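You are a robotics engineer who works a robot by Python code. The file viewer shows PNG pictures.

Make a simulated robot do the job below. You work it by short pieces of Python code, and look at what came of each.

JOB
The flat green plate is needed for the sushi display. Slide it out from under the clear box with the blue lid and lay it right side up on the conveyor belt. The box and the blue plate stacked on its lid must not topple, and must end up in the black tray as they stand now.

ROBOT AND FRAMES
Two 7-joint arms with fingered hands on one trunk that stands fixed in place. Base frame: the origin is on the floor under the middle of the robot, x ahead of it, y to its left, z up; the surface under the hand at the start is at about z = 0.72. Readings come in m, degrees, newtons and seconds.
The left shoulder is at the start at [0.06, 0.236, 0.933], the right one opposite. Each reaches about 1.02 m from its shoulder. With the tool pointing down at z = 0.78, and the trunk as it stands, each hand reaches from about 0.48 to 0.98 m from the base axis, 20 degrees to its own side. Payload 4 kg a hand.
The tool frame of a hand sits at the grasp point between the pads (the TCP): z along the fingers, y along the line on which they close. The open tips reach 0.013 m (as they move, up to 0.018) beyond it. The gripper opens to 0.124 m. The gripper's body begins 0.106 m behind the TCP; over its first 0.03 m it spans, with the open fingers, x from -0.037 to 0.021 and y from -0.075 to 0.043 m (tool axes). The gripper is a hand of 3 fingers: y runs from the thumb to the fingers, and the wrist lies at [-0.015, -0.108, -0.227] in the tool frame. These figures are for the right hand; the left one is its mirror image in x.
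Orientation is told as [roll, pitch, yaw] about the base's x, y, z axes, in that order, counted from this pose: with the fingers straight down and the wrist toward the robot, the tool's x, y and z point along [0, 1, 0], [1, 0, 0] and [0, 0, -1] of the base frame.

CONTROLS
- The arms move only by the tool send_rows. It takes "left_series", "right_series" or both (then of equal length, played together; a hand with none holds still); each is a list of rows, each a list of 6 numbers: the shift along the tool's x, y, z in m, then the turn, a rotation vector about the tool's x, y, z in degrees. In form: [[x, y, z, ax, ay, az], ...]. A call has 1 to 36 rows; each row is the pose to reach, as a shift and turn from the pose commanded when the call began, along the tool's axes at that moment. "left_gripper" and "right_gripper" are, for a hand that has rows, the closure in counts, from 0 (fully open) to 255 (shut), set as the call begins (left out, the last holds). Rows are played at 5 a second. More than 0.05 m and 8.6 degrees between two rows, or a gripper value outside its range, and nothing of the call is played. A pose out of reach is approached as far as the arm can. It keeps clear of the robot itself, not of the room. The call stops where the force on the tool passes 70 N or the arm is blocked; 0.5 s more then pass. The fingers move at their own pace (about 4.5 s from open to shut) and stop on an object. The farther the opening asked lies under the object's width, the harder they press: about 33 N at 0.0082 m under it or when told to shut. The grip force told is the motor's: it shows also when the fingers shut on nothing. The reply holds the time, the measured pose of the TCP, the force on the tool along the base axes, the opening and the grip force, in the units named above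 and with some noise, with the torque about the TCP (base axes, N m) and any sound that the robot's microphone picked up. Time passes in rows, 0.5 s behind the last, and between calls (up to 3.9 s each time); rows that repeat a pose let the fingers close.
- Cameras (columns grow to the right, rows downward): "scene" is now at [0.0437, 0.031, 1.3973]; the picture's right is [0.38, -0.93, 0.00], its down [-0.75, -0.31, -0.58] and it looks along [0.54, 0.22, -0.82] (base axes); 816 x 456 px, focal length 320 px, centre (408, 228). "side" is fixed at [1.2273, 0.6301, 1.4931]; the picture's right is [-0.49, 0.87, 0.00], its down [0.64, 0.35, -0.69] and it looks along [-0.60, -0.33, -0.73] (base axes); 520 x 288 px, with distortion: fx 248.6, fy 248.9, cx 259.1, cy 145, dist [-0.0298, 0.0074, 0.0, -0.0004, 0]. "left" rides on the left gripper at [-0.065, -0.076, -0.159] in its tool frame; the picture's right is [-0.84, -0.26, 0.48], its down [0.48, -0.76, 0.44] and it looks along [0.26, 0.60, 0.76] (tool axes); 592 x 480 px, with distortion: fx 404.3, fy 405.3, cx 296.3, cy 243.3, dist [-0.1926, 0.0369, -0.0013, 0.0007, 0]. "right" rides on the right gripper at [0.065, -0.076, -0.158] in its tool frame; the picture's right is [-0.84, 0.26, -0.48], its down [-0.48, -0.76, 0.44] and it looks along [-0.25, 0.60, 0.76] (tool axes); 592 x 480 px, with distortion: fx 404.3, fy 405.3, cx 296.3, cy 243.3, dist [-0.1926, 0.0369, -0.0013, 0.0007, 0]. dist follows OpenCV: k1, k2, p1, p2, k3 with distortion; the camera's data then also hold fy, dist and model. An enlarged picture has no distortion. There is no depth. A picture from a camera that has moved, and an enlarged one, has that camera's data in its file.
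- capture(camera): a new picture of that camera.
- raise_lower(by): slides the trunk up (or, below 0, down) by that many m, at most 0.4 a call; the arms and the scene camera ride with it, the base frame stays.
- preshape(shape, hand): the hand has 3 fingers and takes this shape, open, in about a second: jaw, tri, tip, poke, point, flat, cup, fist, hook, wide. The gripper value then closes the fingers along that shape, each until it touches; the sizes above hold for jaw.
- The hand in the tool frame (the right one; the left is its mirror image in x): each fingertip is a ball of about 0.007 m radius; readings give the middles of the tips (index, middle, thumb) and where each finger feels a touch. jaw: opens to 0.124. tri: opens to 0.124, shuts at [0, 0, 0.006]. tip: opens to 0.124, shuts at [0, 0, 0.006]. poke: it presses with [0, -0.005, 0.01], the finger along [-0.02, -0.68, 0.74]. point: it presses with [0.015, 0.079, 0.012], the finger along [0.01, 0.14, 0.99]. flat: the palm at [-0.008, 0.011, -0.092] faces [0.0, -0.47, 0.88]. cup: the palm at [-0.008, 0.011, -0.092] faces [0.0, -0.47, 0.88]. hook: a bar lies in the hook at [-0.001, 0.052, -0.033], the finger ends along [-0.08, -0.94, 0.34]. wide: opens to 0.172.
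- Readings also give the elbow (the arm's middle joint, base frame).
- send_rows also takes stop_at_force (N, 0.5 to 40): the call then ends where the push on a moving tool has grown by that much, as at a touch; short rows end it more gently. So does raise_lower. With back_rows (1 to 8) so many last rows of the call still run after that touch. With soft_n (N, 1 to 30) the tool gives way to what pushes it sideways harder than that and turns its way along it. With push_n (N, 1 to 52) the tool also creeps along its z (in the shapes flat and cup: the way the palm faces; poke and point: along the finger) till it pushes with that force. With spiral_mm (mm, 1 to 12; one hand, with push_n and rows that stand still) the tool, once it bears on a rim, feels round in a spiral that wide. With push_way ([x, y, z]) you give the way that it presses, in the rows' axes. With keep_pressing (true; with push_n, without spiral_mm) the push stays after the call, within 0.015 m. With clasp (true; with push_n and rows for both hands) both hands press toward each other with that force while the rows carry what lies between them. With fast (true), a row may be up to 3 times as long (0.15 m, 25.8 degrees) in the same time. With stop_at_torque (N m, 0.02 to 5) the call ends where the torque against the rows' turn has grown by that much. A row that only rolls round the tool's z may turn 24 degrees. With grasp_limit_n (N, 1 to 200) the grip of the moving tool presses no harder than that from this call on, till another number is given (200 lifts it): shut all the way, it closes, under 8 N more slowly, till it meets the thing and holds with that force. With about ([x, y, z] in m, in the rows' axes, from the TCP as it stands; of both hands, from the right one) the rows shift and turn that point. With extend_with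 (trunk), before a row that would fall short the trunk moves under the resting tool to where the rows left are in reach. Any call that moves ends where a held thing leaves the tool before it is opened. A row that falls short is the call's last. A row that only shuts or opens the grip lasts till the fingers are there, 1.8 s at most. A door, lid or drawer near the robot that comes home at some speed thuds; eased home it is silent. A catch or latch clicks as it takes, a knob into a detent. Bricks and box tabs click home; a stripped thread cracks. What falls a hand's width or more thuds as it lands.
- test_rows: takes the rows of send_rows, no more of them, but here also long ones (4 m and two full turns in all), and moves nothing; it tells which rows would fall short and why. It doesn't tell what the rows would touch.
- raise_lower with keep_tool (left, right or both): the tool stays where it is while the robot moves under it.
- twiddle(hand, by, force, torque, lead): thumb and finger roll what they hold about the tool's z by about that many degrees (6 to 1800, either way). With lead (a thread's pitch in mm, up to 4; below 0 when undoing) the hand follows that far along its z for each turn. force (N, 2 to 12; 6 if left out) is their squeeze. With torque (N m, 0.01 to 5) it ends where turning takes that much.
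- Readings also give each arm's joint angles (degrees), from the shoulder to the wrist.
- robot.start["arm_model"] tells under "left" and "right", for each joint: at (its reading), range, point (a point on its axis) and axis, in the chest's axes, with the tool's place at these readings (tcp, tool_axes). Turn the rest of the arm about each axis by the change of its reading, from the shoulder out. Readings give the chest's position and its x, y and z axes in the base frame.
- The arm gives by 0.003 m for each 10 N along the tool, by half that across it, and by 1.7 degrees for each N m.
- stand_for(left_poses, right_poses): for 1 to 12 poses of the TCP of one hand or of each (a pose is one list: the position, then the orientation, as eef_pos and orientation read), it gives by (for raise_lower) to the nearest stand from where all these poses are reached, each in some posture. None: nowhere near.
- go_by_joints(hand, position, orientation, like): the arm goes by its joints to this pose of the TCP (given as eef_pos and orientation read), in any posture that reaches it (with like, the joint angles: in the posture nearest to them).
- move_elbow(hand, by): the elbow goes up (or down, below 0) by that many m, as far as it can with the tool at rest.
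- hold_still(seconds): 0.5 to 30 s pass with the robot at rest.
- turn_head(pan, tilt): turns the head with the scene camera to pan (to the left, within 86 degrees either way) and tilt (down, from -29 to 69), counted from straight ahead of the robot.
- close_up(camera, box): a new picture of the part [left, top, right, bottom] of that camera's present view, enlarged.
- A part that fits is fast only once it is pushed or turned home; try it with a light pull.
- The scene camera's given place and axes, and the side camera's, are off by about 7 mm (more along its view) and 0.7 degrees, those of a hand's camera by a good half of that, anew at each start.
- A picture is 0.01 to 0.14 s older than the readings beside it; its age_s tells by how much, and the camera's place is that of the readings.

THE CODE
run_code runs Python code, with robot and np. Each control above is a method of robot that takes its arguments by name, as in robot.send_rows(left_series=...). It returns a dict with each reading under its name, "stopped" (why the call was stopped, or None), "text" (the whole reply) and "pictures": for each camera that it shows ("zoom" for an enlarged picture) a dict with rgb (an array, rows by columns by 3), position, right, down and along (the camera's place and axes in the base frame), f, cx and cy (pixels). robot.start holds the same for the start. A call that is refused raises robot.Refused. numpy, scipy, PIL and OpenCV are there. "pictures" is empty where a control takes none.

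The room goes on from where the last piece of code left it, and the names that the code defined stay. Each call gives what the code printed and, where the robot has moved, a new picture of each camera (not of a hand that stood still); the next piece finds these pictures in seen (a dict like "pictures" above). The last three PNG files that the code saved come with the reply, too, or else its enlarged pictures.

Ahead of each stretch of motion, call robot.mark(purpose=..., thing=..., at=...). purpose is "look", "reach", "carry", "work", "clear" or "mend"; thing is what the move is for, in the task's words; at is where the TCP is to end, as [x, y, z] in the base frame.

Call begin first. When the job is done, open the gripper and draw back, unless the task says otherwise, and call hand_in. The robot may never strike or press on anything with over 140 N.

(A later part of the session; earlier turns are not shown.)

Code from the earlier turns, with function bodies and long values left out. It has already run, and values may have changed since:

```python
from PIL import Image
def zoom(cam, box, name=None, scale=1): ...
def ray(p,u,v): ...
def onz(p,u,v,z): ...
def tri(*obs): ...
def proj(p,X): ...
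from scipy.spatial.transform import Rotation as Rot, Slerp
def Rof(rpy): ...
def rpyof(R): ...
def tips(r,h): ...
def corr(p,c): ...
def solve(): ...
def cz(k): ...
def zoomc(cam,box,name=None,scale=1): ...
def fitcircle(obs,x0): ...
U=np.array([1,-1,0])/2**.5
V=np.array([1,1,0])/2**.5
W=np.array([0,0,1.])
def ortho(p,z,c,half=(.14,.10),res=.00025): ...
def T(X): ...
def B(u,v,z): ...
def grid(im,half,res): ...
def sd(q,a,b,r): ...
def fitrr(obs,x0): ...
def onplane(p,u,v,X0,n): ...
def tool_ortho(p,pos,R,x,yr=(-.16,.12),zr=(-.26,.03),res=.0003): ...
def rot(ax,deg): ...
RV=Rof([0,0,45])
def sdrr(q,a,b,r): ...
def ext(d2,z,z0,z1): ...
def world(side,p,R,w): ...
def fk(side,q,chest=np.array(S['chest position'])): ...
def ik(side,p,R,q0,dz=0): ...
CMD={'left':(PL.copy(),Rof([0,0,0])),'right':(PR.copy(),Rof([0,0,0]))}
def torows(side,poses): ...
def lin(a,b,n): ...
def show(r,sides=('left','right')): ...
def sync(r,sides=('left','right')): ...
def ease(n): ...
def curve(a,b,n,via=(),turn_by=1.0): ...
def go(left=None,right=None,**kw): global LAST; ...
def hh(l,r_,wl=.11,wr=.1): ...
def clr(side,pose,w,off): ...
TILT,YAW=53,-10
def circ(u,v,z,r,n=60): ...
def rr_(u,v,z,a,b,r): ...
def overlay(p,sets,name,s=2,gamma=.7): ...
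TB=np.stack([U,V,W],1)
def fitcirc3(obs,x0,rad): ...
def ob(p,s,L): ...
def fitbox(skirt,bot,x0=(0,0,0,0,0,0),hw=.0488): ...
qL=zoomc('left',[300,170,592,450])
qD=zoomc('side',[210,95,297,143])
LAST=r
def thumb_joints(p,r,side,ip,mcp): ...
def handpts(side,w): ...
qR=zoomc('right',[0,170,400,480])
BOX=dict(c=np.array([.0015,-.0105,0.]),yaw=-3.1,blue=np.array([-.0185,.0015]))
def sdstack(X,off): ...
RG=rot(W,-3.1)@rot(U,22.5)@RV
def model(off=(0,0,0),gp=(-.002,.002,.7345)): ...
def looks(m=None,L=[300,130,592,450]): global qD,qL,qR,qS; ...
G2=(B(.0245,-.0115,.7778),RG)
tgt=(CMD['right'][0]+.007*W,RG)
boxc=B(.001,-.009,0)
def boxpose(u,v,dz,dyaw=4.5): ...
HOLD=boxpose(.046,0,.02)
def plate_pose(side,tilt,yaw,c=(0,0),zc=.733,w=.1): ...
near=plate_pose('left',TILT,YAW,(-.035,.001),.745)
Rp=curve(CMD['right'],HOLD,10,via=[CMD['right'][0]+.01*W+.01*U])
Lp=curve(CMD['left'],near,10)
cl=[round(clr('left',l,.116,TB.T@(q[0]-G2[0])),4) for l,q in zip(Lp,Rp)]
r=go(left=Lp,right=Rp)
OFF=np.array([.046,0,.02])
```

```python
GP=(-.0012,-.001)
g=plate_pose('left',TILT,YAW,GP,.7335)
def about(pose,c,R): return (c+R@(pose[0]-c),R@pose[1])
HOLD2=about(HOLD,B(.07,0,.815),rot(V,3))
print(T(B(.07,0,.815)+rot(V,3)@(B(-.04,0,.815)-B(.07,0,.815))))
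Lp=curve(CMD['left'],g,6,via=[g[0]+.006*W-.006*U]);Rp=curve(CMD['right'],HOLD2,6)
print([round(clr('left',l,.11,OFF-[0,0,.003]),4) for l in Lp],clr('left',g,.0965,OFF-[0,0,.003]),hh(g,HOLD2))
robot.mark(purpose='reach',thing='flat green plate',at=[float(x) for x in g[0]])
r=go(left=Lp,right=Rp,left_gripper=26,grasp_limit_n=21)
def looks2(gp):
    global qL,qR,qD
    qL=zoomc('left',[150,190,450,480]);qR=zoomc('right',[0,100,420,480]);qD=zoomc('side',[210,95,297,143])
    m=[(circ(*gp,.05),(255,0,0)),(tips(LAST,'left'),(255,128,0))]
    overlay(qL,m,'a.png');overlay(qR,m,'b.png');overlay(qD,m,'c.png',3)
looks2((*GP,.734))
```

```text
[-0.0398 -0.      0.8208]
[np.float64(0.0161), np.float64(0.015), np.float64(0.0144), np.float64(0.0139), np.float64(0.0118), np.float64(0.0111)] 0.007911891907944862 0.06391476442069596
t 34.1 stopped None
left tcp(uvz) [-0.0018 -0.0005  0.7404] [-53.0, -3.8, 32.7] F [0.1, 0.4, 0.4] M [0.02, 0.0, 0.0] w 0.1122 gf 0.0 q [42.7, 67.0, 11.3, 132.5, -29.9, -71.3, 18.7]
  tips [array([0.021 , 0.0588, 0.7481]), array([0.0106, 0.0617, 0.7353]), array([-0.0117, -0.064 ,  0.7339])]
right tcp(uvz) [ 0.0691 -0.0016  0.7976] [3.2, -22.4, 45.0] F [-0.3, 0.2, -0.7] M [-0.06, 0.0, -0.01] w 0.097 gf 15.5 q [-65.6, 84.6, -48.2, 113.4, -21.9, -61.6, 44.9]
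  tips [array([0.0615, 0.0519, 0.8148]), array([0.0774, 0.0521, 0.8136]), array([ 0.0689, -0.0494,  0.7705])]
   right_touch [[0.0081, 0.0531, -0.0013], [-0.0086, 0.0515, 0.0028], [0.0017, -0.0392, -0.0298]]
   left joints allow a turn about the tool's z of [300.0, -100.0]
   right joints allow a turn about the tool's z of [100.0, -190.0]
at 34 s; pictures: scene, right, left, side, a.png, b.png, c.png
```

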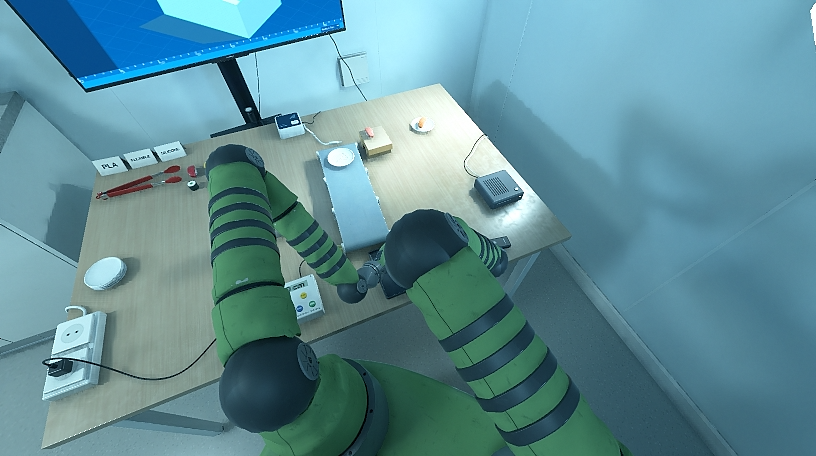

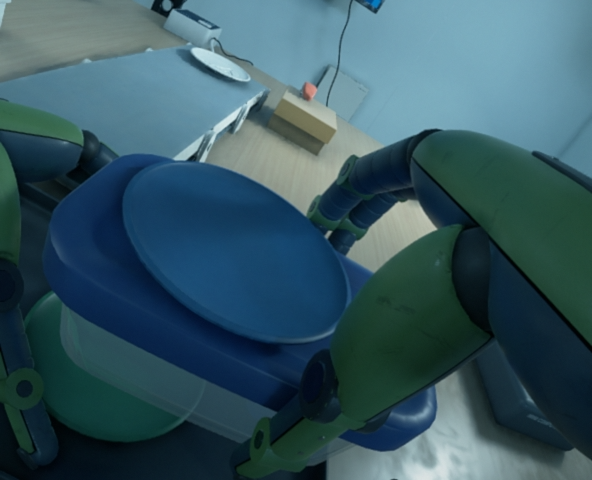

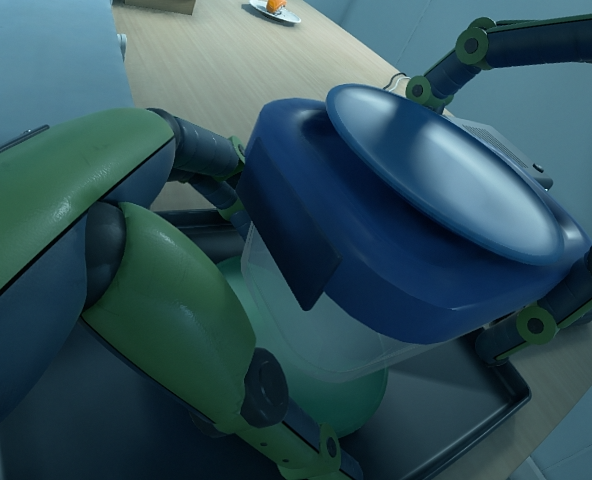

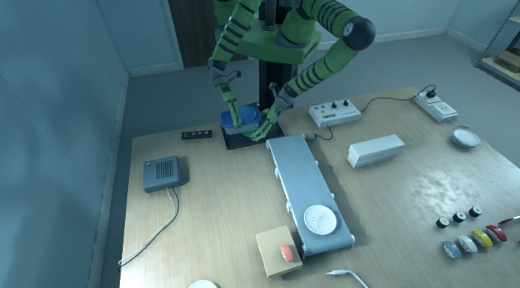

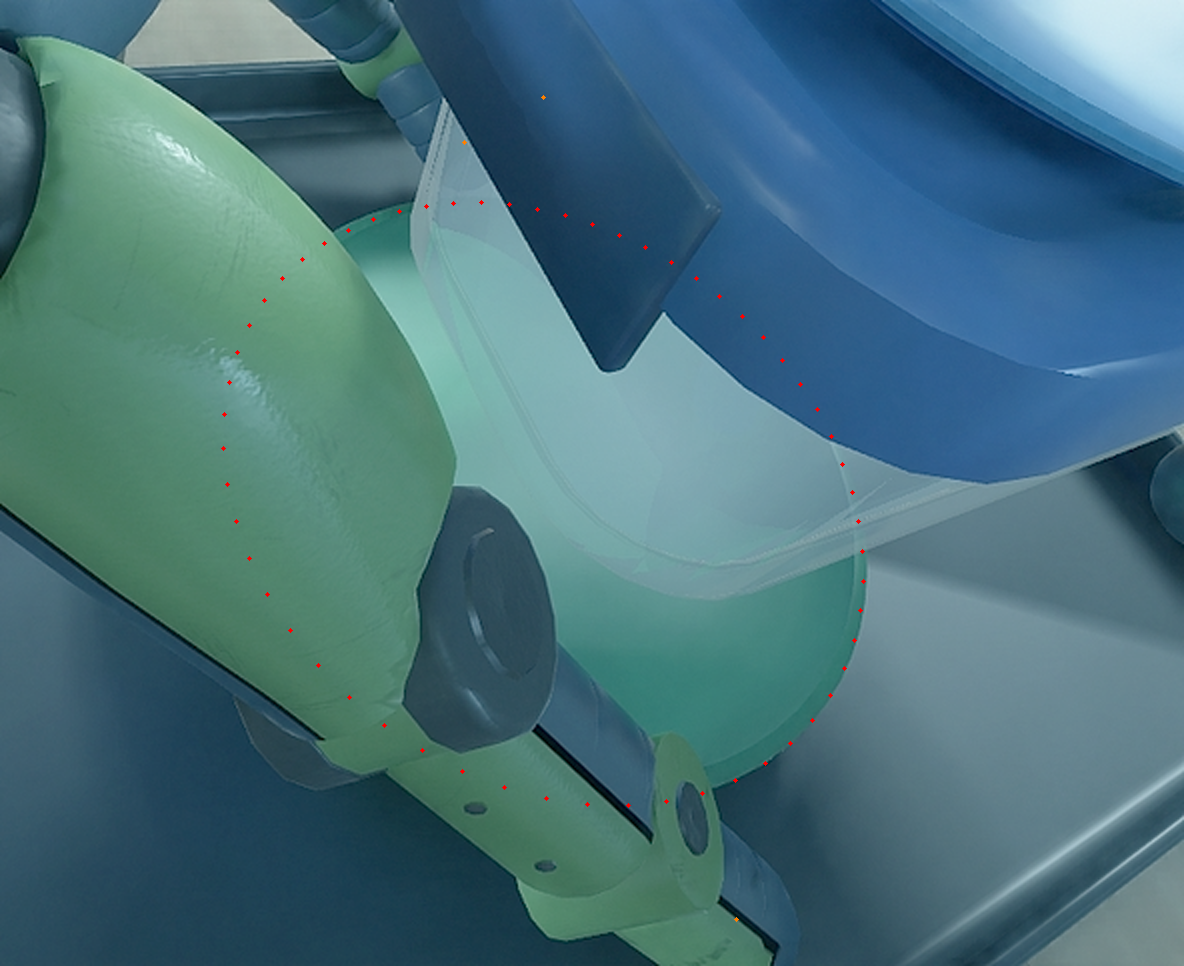

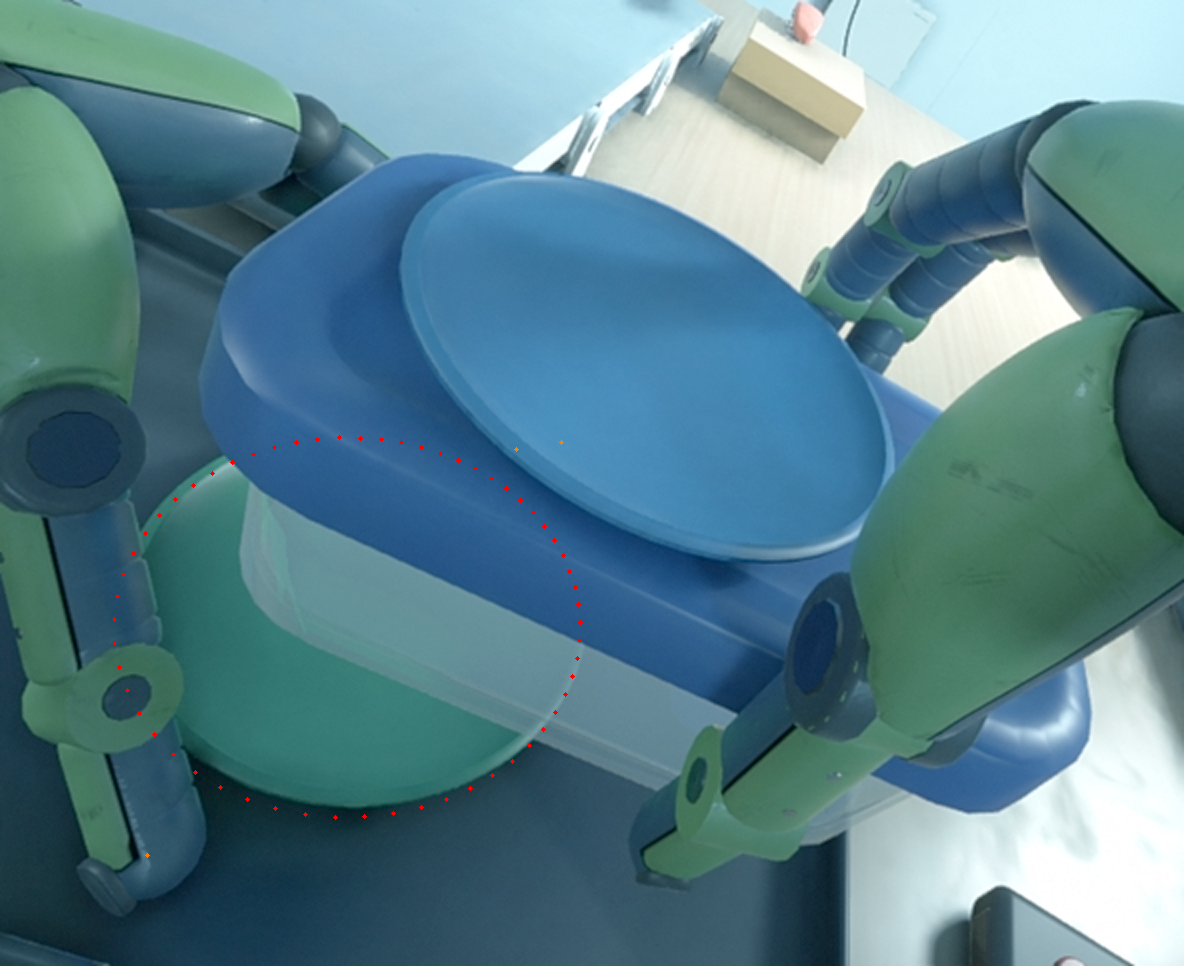

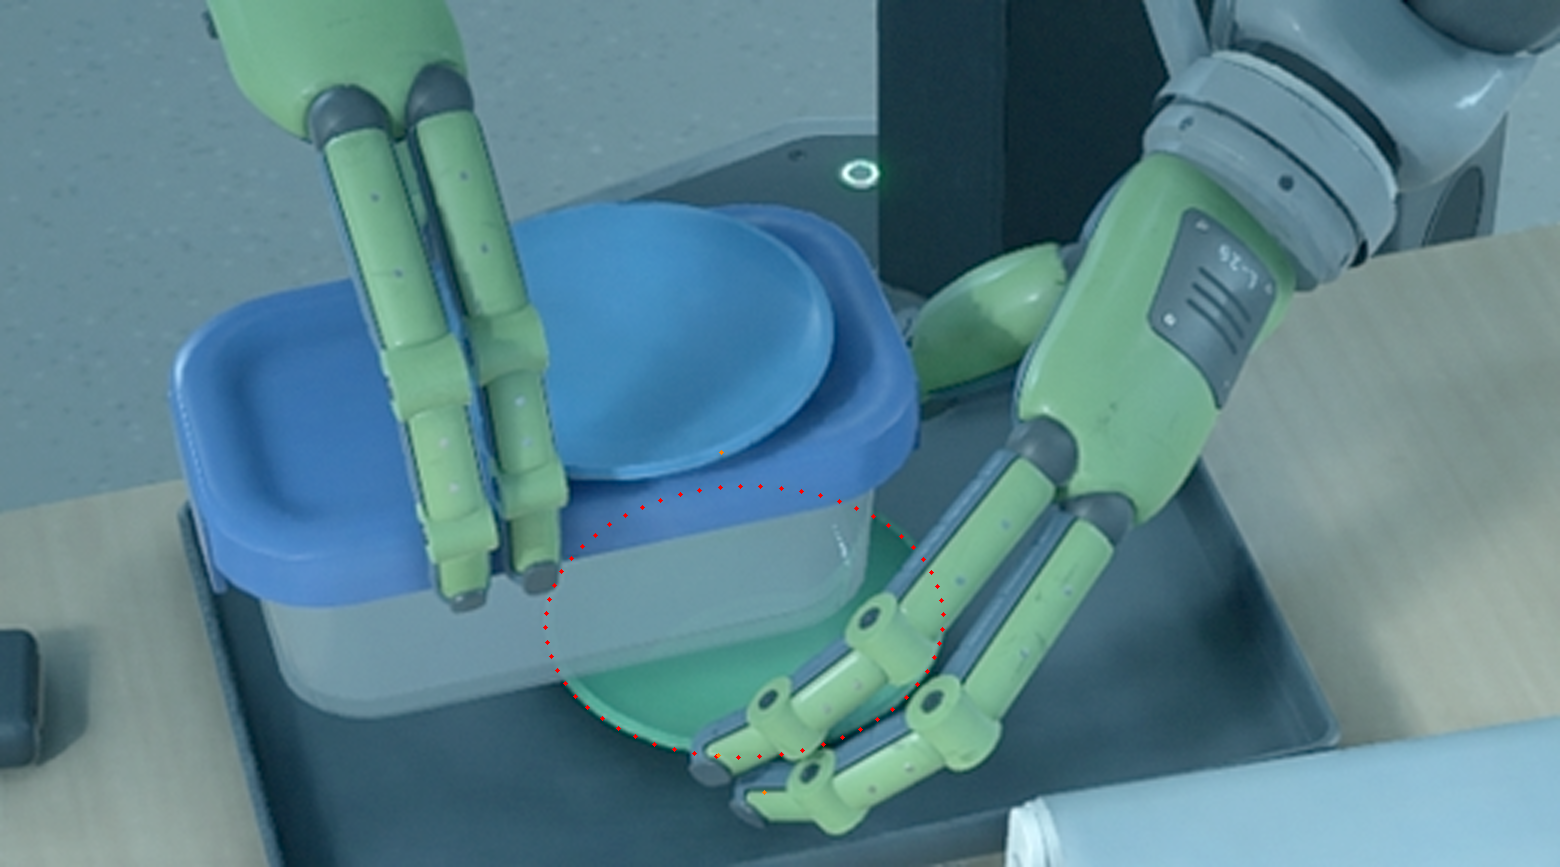

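```python
g2=(g[0]-.002*W-.0005*U,g[1])
robot.mark(purpose='reach',thing='flat green plate',at=[float(x) for x in g2[0]])
r=go(left=[g2]*5,left_gripper=54,grasp_limit_n=8)
print(r['left_fingertips'])
looks2((*GP,.734))
```

```text
t 35.6 stopped None
left tcp(uvz) [-0.0033 -0.0008  0.738 ] [-53.0, -3.8, 32.7] F [0.3, -0.2, 2.8] M [-0.06, 0.02, 0.0] w 0.0943 gf 1.3 q [42.8, 67.2, 11.2, 132.4, -30.1, -71.2, 18.8]
  tips [array([0.0158, 0.0492, 0.7455]), array([0.0077, 0.0536, 0.7323]), array([-0.0115, -0.0575,  0.733 ])]
   left_mean force [-0.07, 0.05, 2.31]
   left_touch [None, [0.012, 0.0547, 0.011], [0.0042, -0.0615, 0.0116]]
   right_mean force [-0.17, 0.03, -1.14]
   right_touch [[0.008, 0.0537, -0.0016], [-0.0093, 0.0514, 0.0027], [0.0026, -0.0385, -0.0304]]
   left joints allow a turn about the tool's z of [300.0, -100.0]
[[-0.008, 0.0533, 0.004], [0.008, 0.055, 0.005], [-0.0015, -0.0574, 0.004]]
at 36 s; pictures: scene, left, side, a.png, b.png, c.png
```

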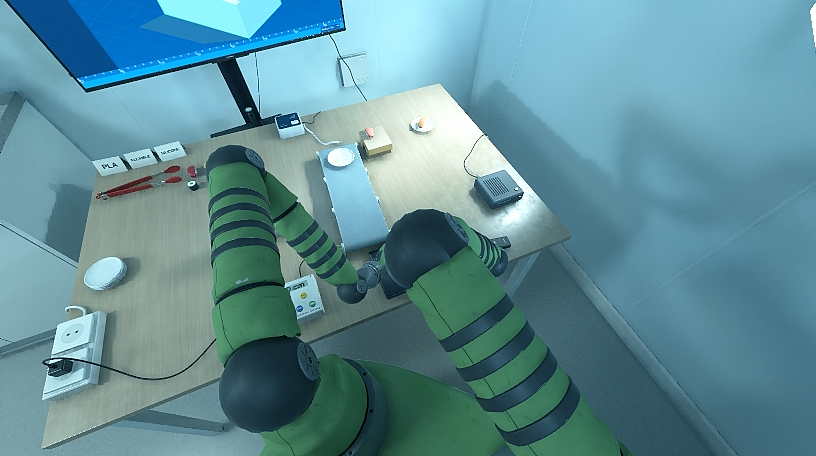

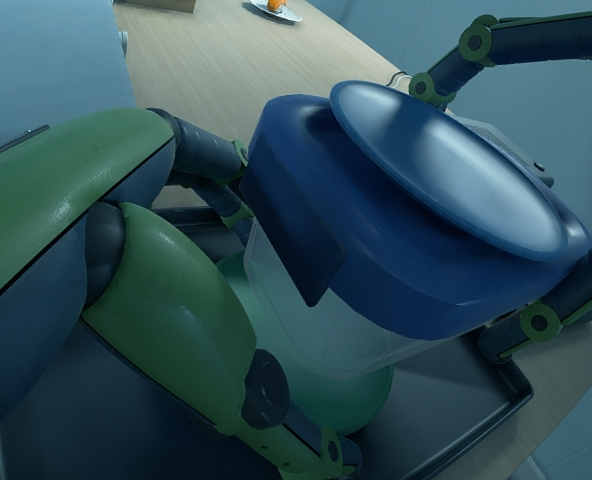

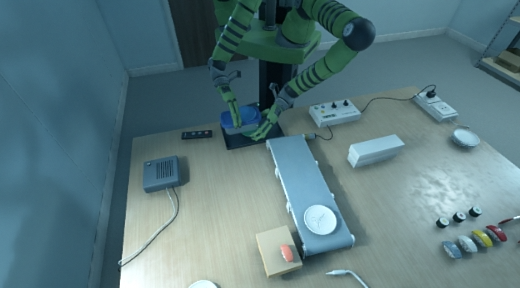

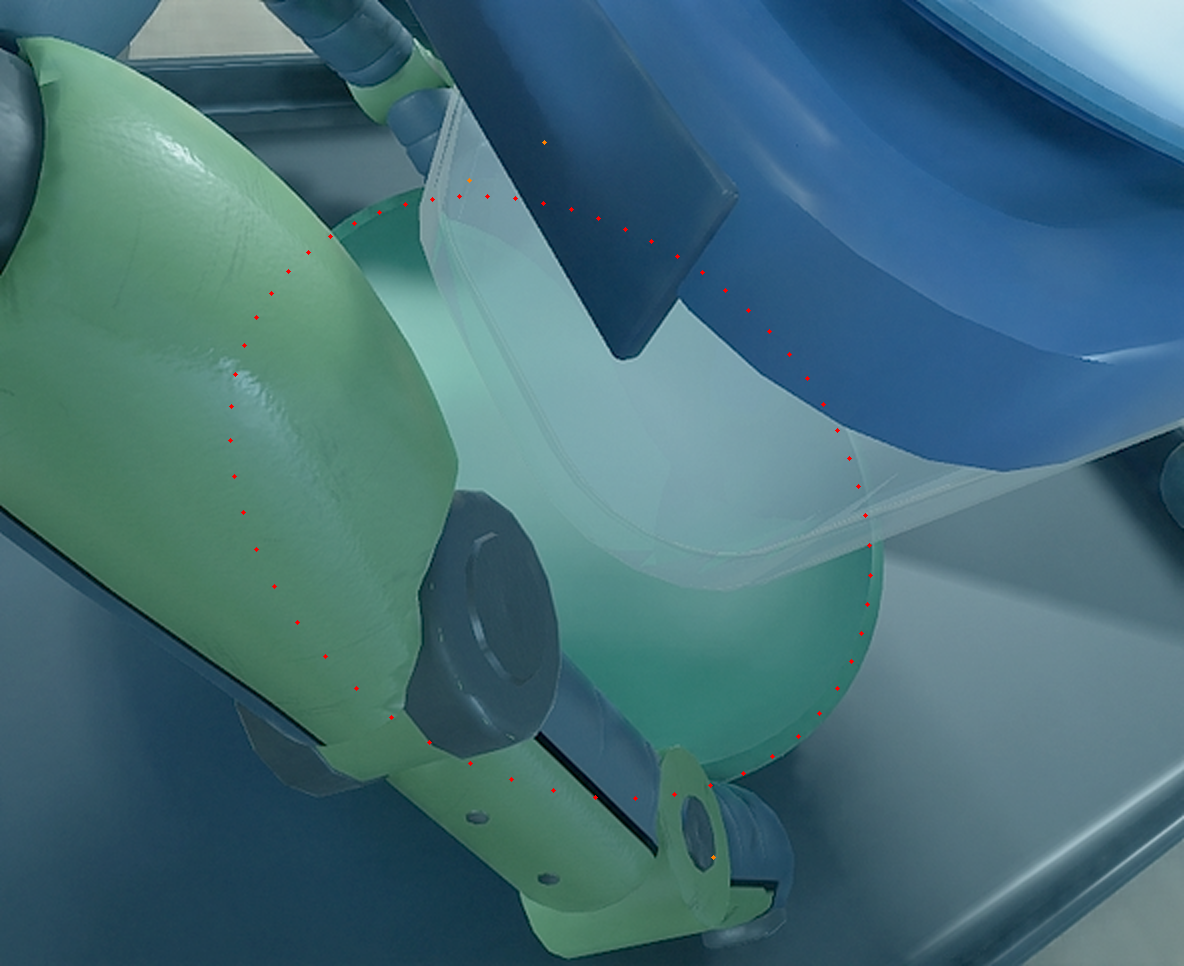

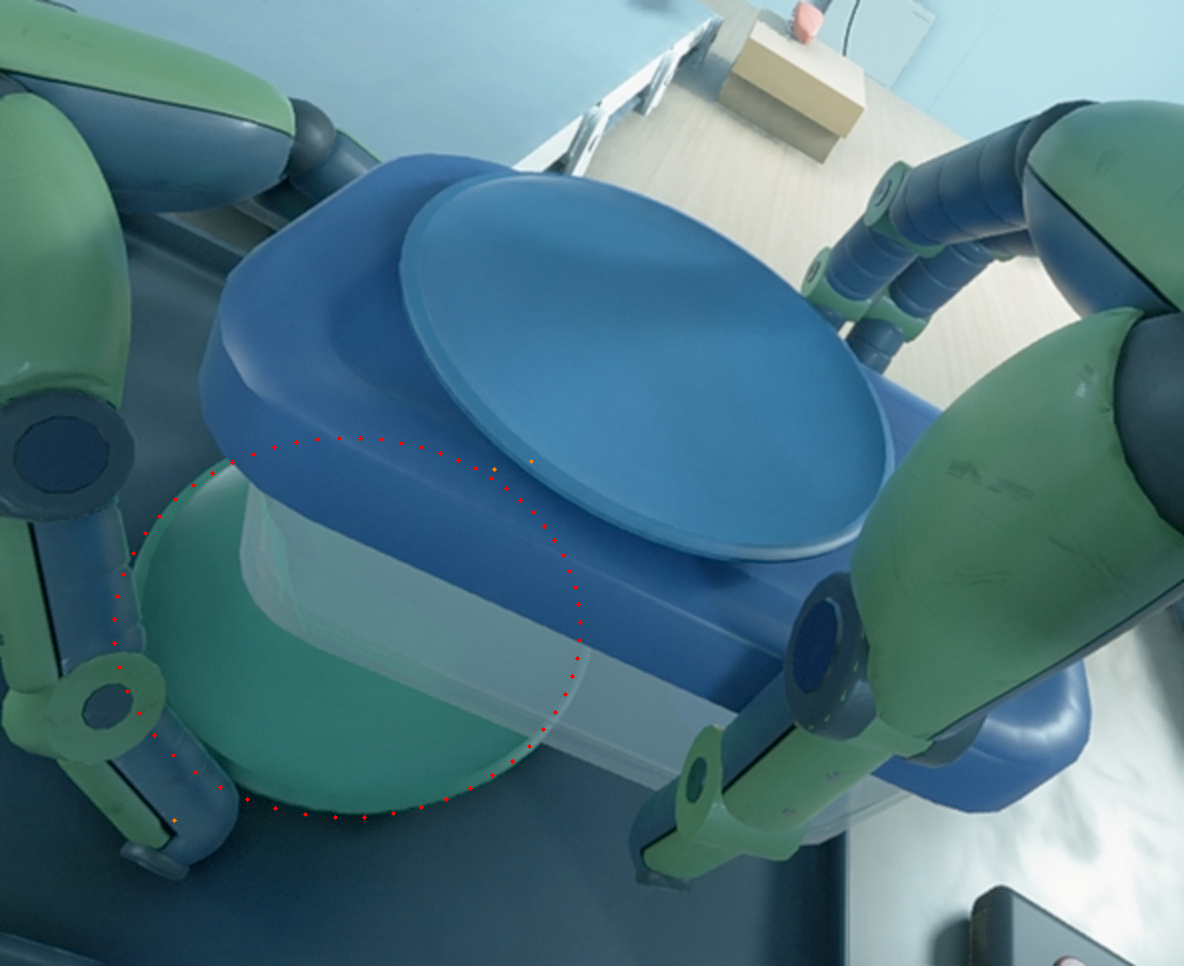

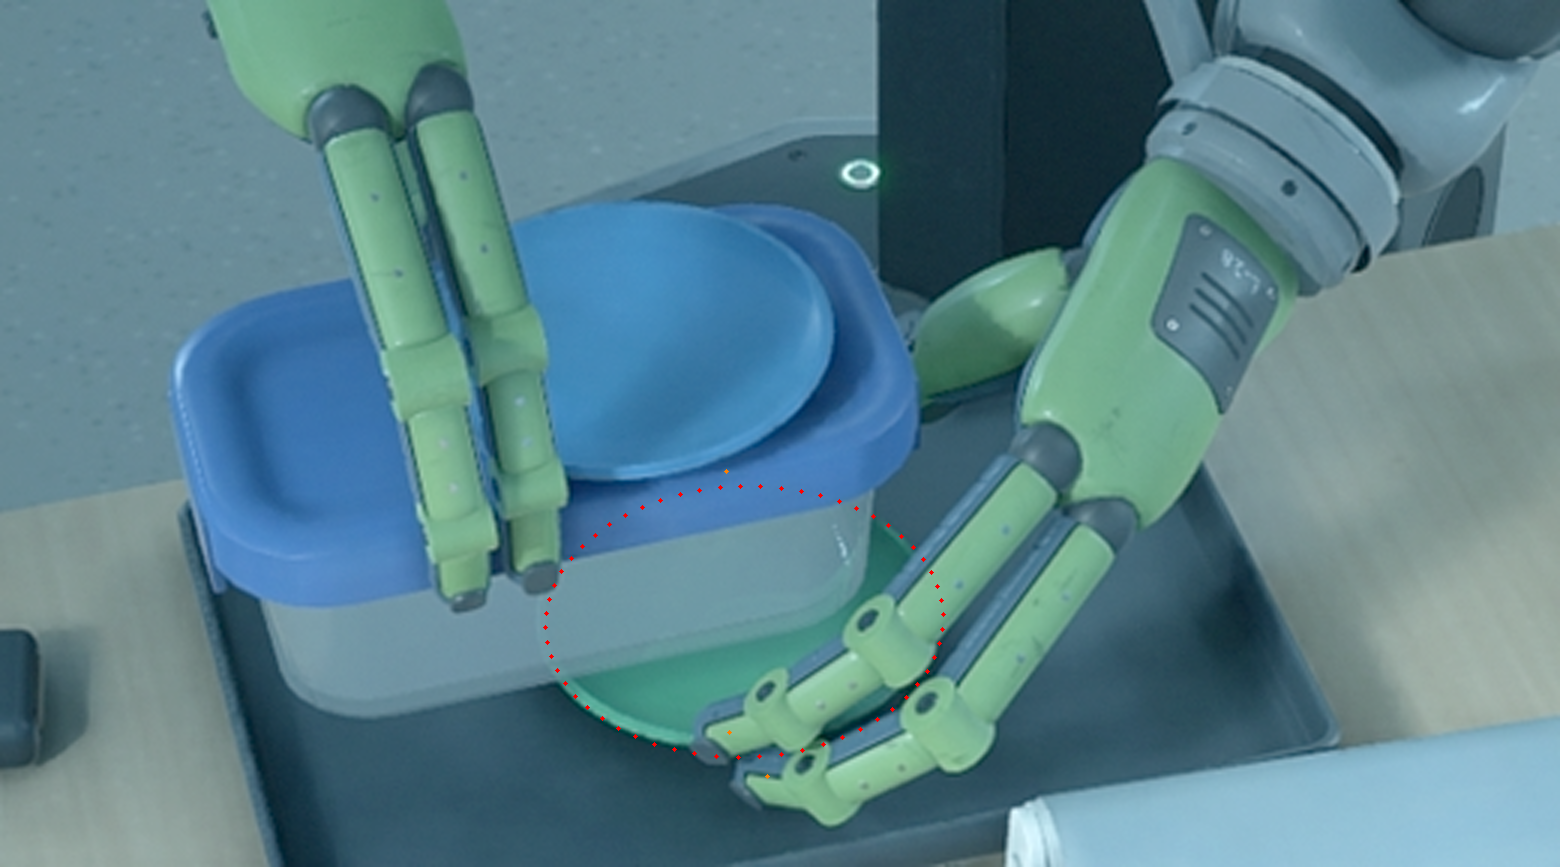

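```python
a=zoomc('right',[0,370,130,480]);b=zoomc('side',[240,125,275,145]);c=zoomc('left',[280,380,400,480])
overlay(a,[(tips(LAST,'left'),(255,128,0))],'a.png',2,.55);overlay(c,[(tips(LAST,'left'),(255,128,0))],'c.png',2,.55)
Image.fromarray(b['rgb'][70:220,130:380]).resize((1500,900),Image.BICUBIC).save('b.png')
green=ob(qL,2,[(332,230),(420,188),(884,575),(868,665),(810,742),(730,781),(845,428)])
print(fitcirc3(green+ob(qD,3,[(560,683),(620,727),(690,746),(880,521),(538,620)]),[0,0,.734,0,0],.05))
```

```text
(array([ 0.0009, -0.0016,  0.736 ]), array([ 1.528 , -2.3033]), np.float64(0.0008775752670965933))
at 36 s; pictures: a.png, c.png, b.png
```

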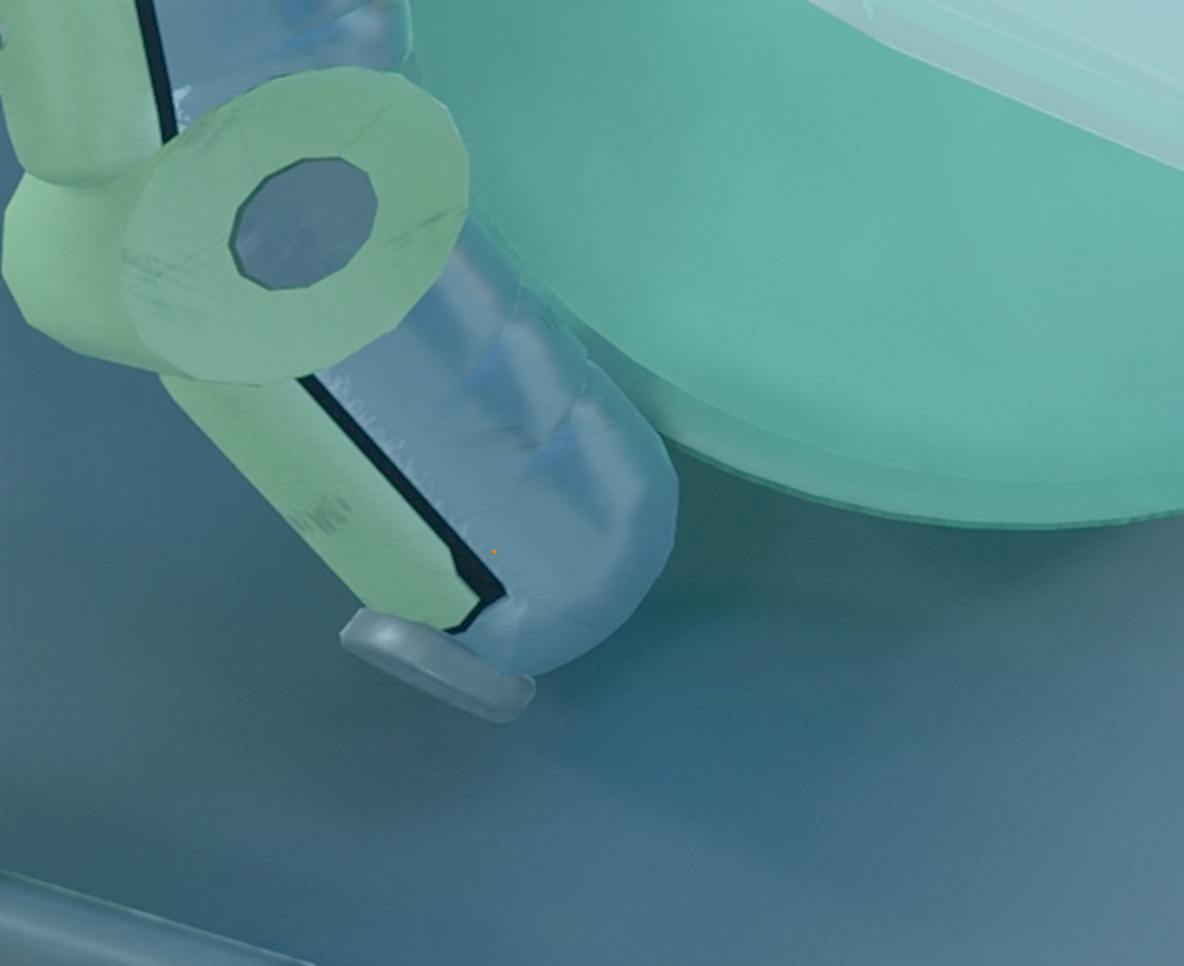

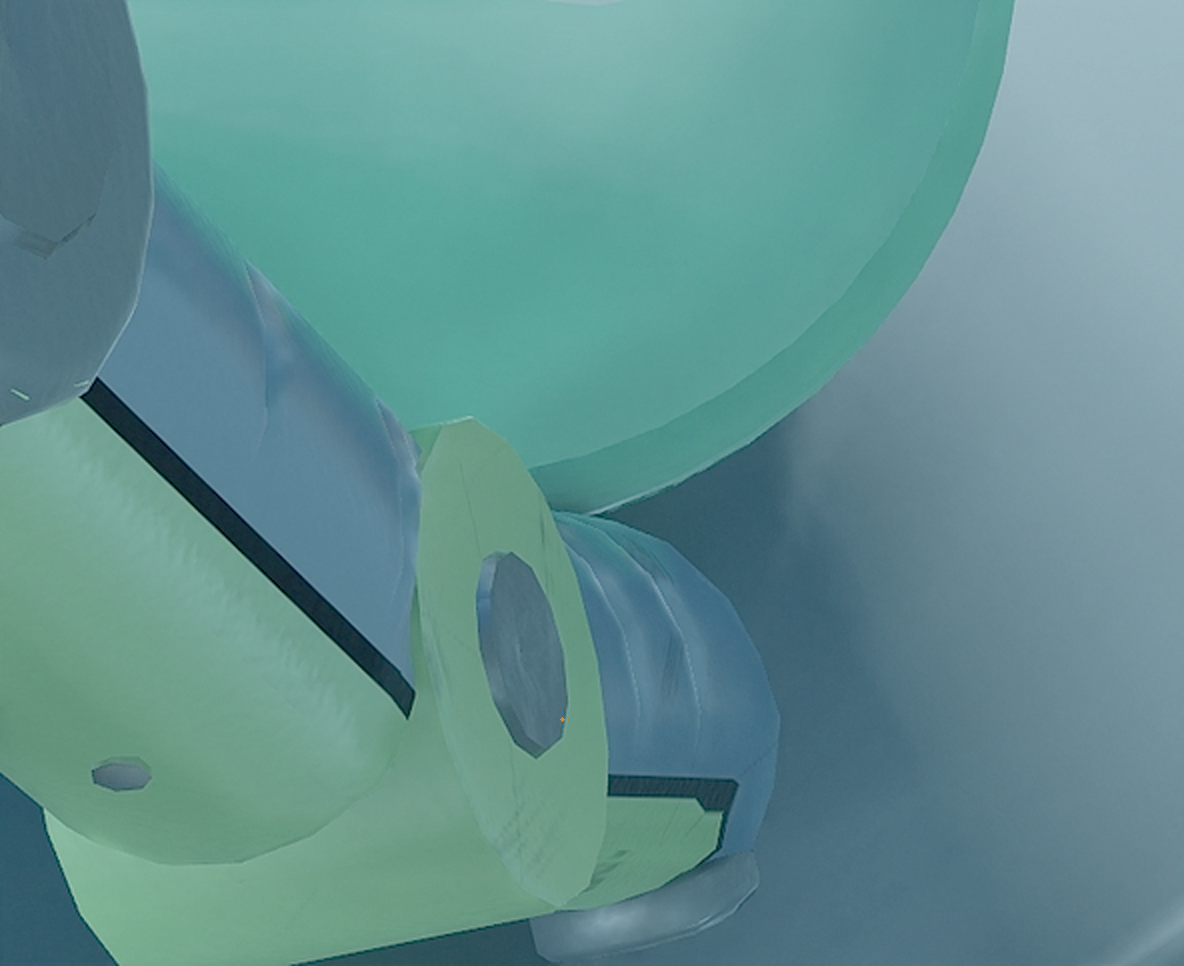

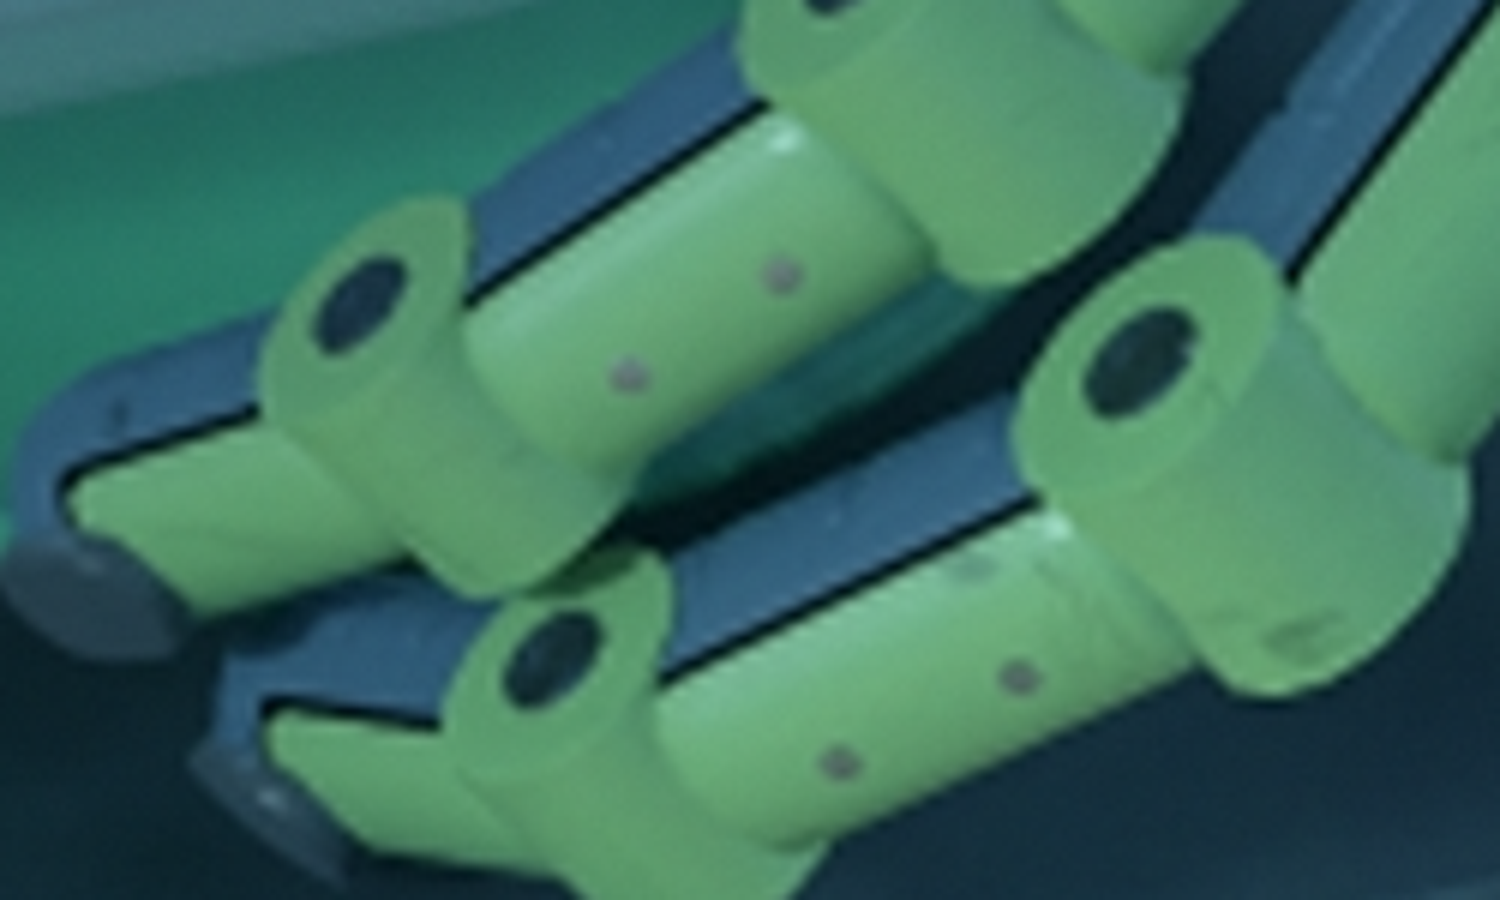

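```python
s0=(g2[0]+.0018*W,g2[1]);out=(s0[0]-.069*U+.004*V,g2[1])
robot.mark(purpose='work',thing='flat green plate',at=[float(x) for x in out[0]])
r=go(left=[s0]+curve(s0,out,12))
print(r['left_fingertips'])
looks2((GP[0]-.067,GP[1]+.004,.736))
```

```text
t 38.6 stopped None
left tcp(uvz) [-0.0707  0.004   0.739 ] [-52.9, -4.0, 32.7] F [0.4, -0.3, -0.5] M [-0.04, 0.01, -0.01] w 0.0962 gf 0.5 q [49.6, 63.6, 5.9, 135.6, -40.5, -71.3, 21.2]
  tips [array([-0.0509,  0.0559,  0.7464]), array([-0.0603,  0.0596,  0.7332]), array([-0.08  , -0.0511,  0.7322])]
   left_touch [None, None, [0.0029, -0.0548, 0.006]]
   right_touch [[0.0084, 0.0545, -0.0003], [-0.0094, 0.052, 0.0028], [0.0017, -0.0388, -0.0296]]
   left joints allow a turn about the tool's z of [300.0, -280.0]
[[-0.0078, 0.0553, 0.0045], [0.0088, 0.056, 0.0045], [0.0007, -0.0561, 0.0038]]
at 39 s; pictures: scene, left, side, a.png, b.png, c.png
```

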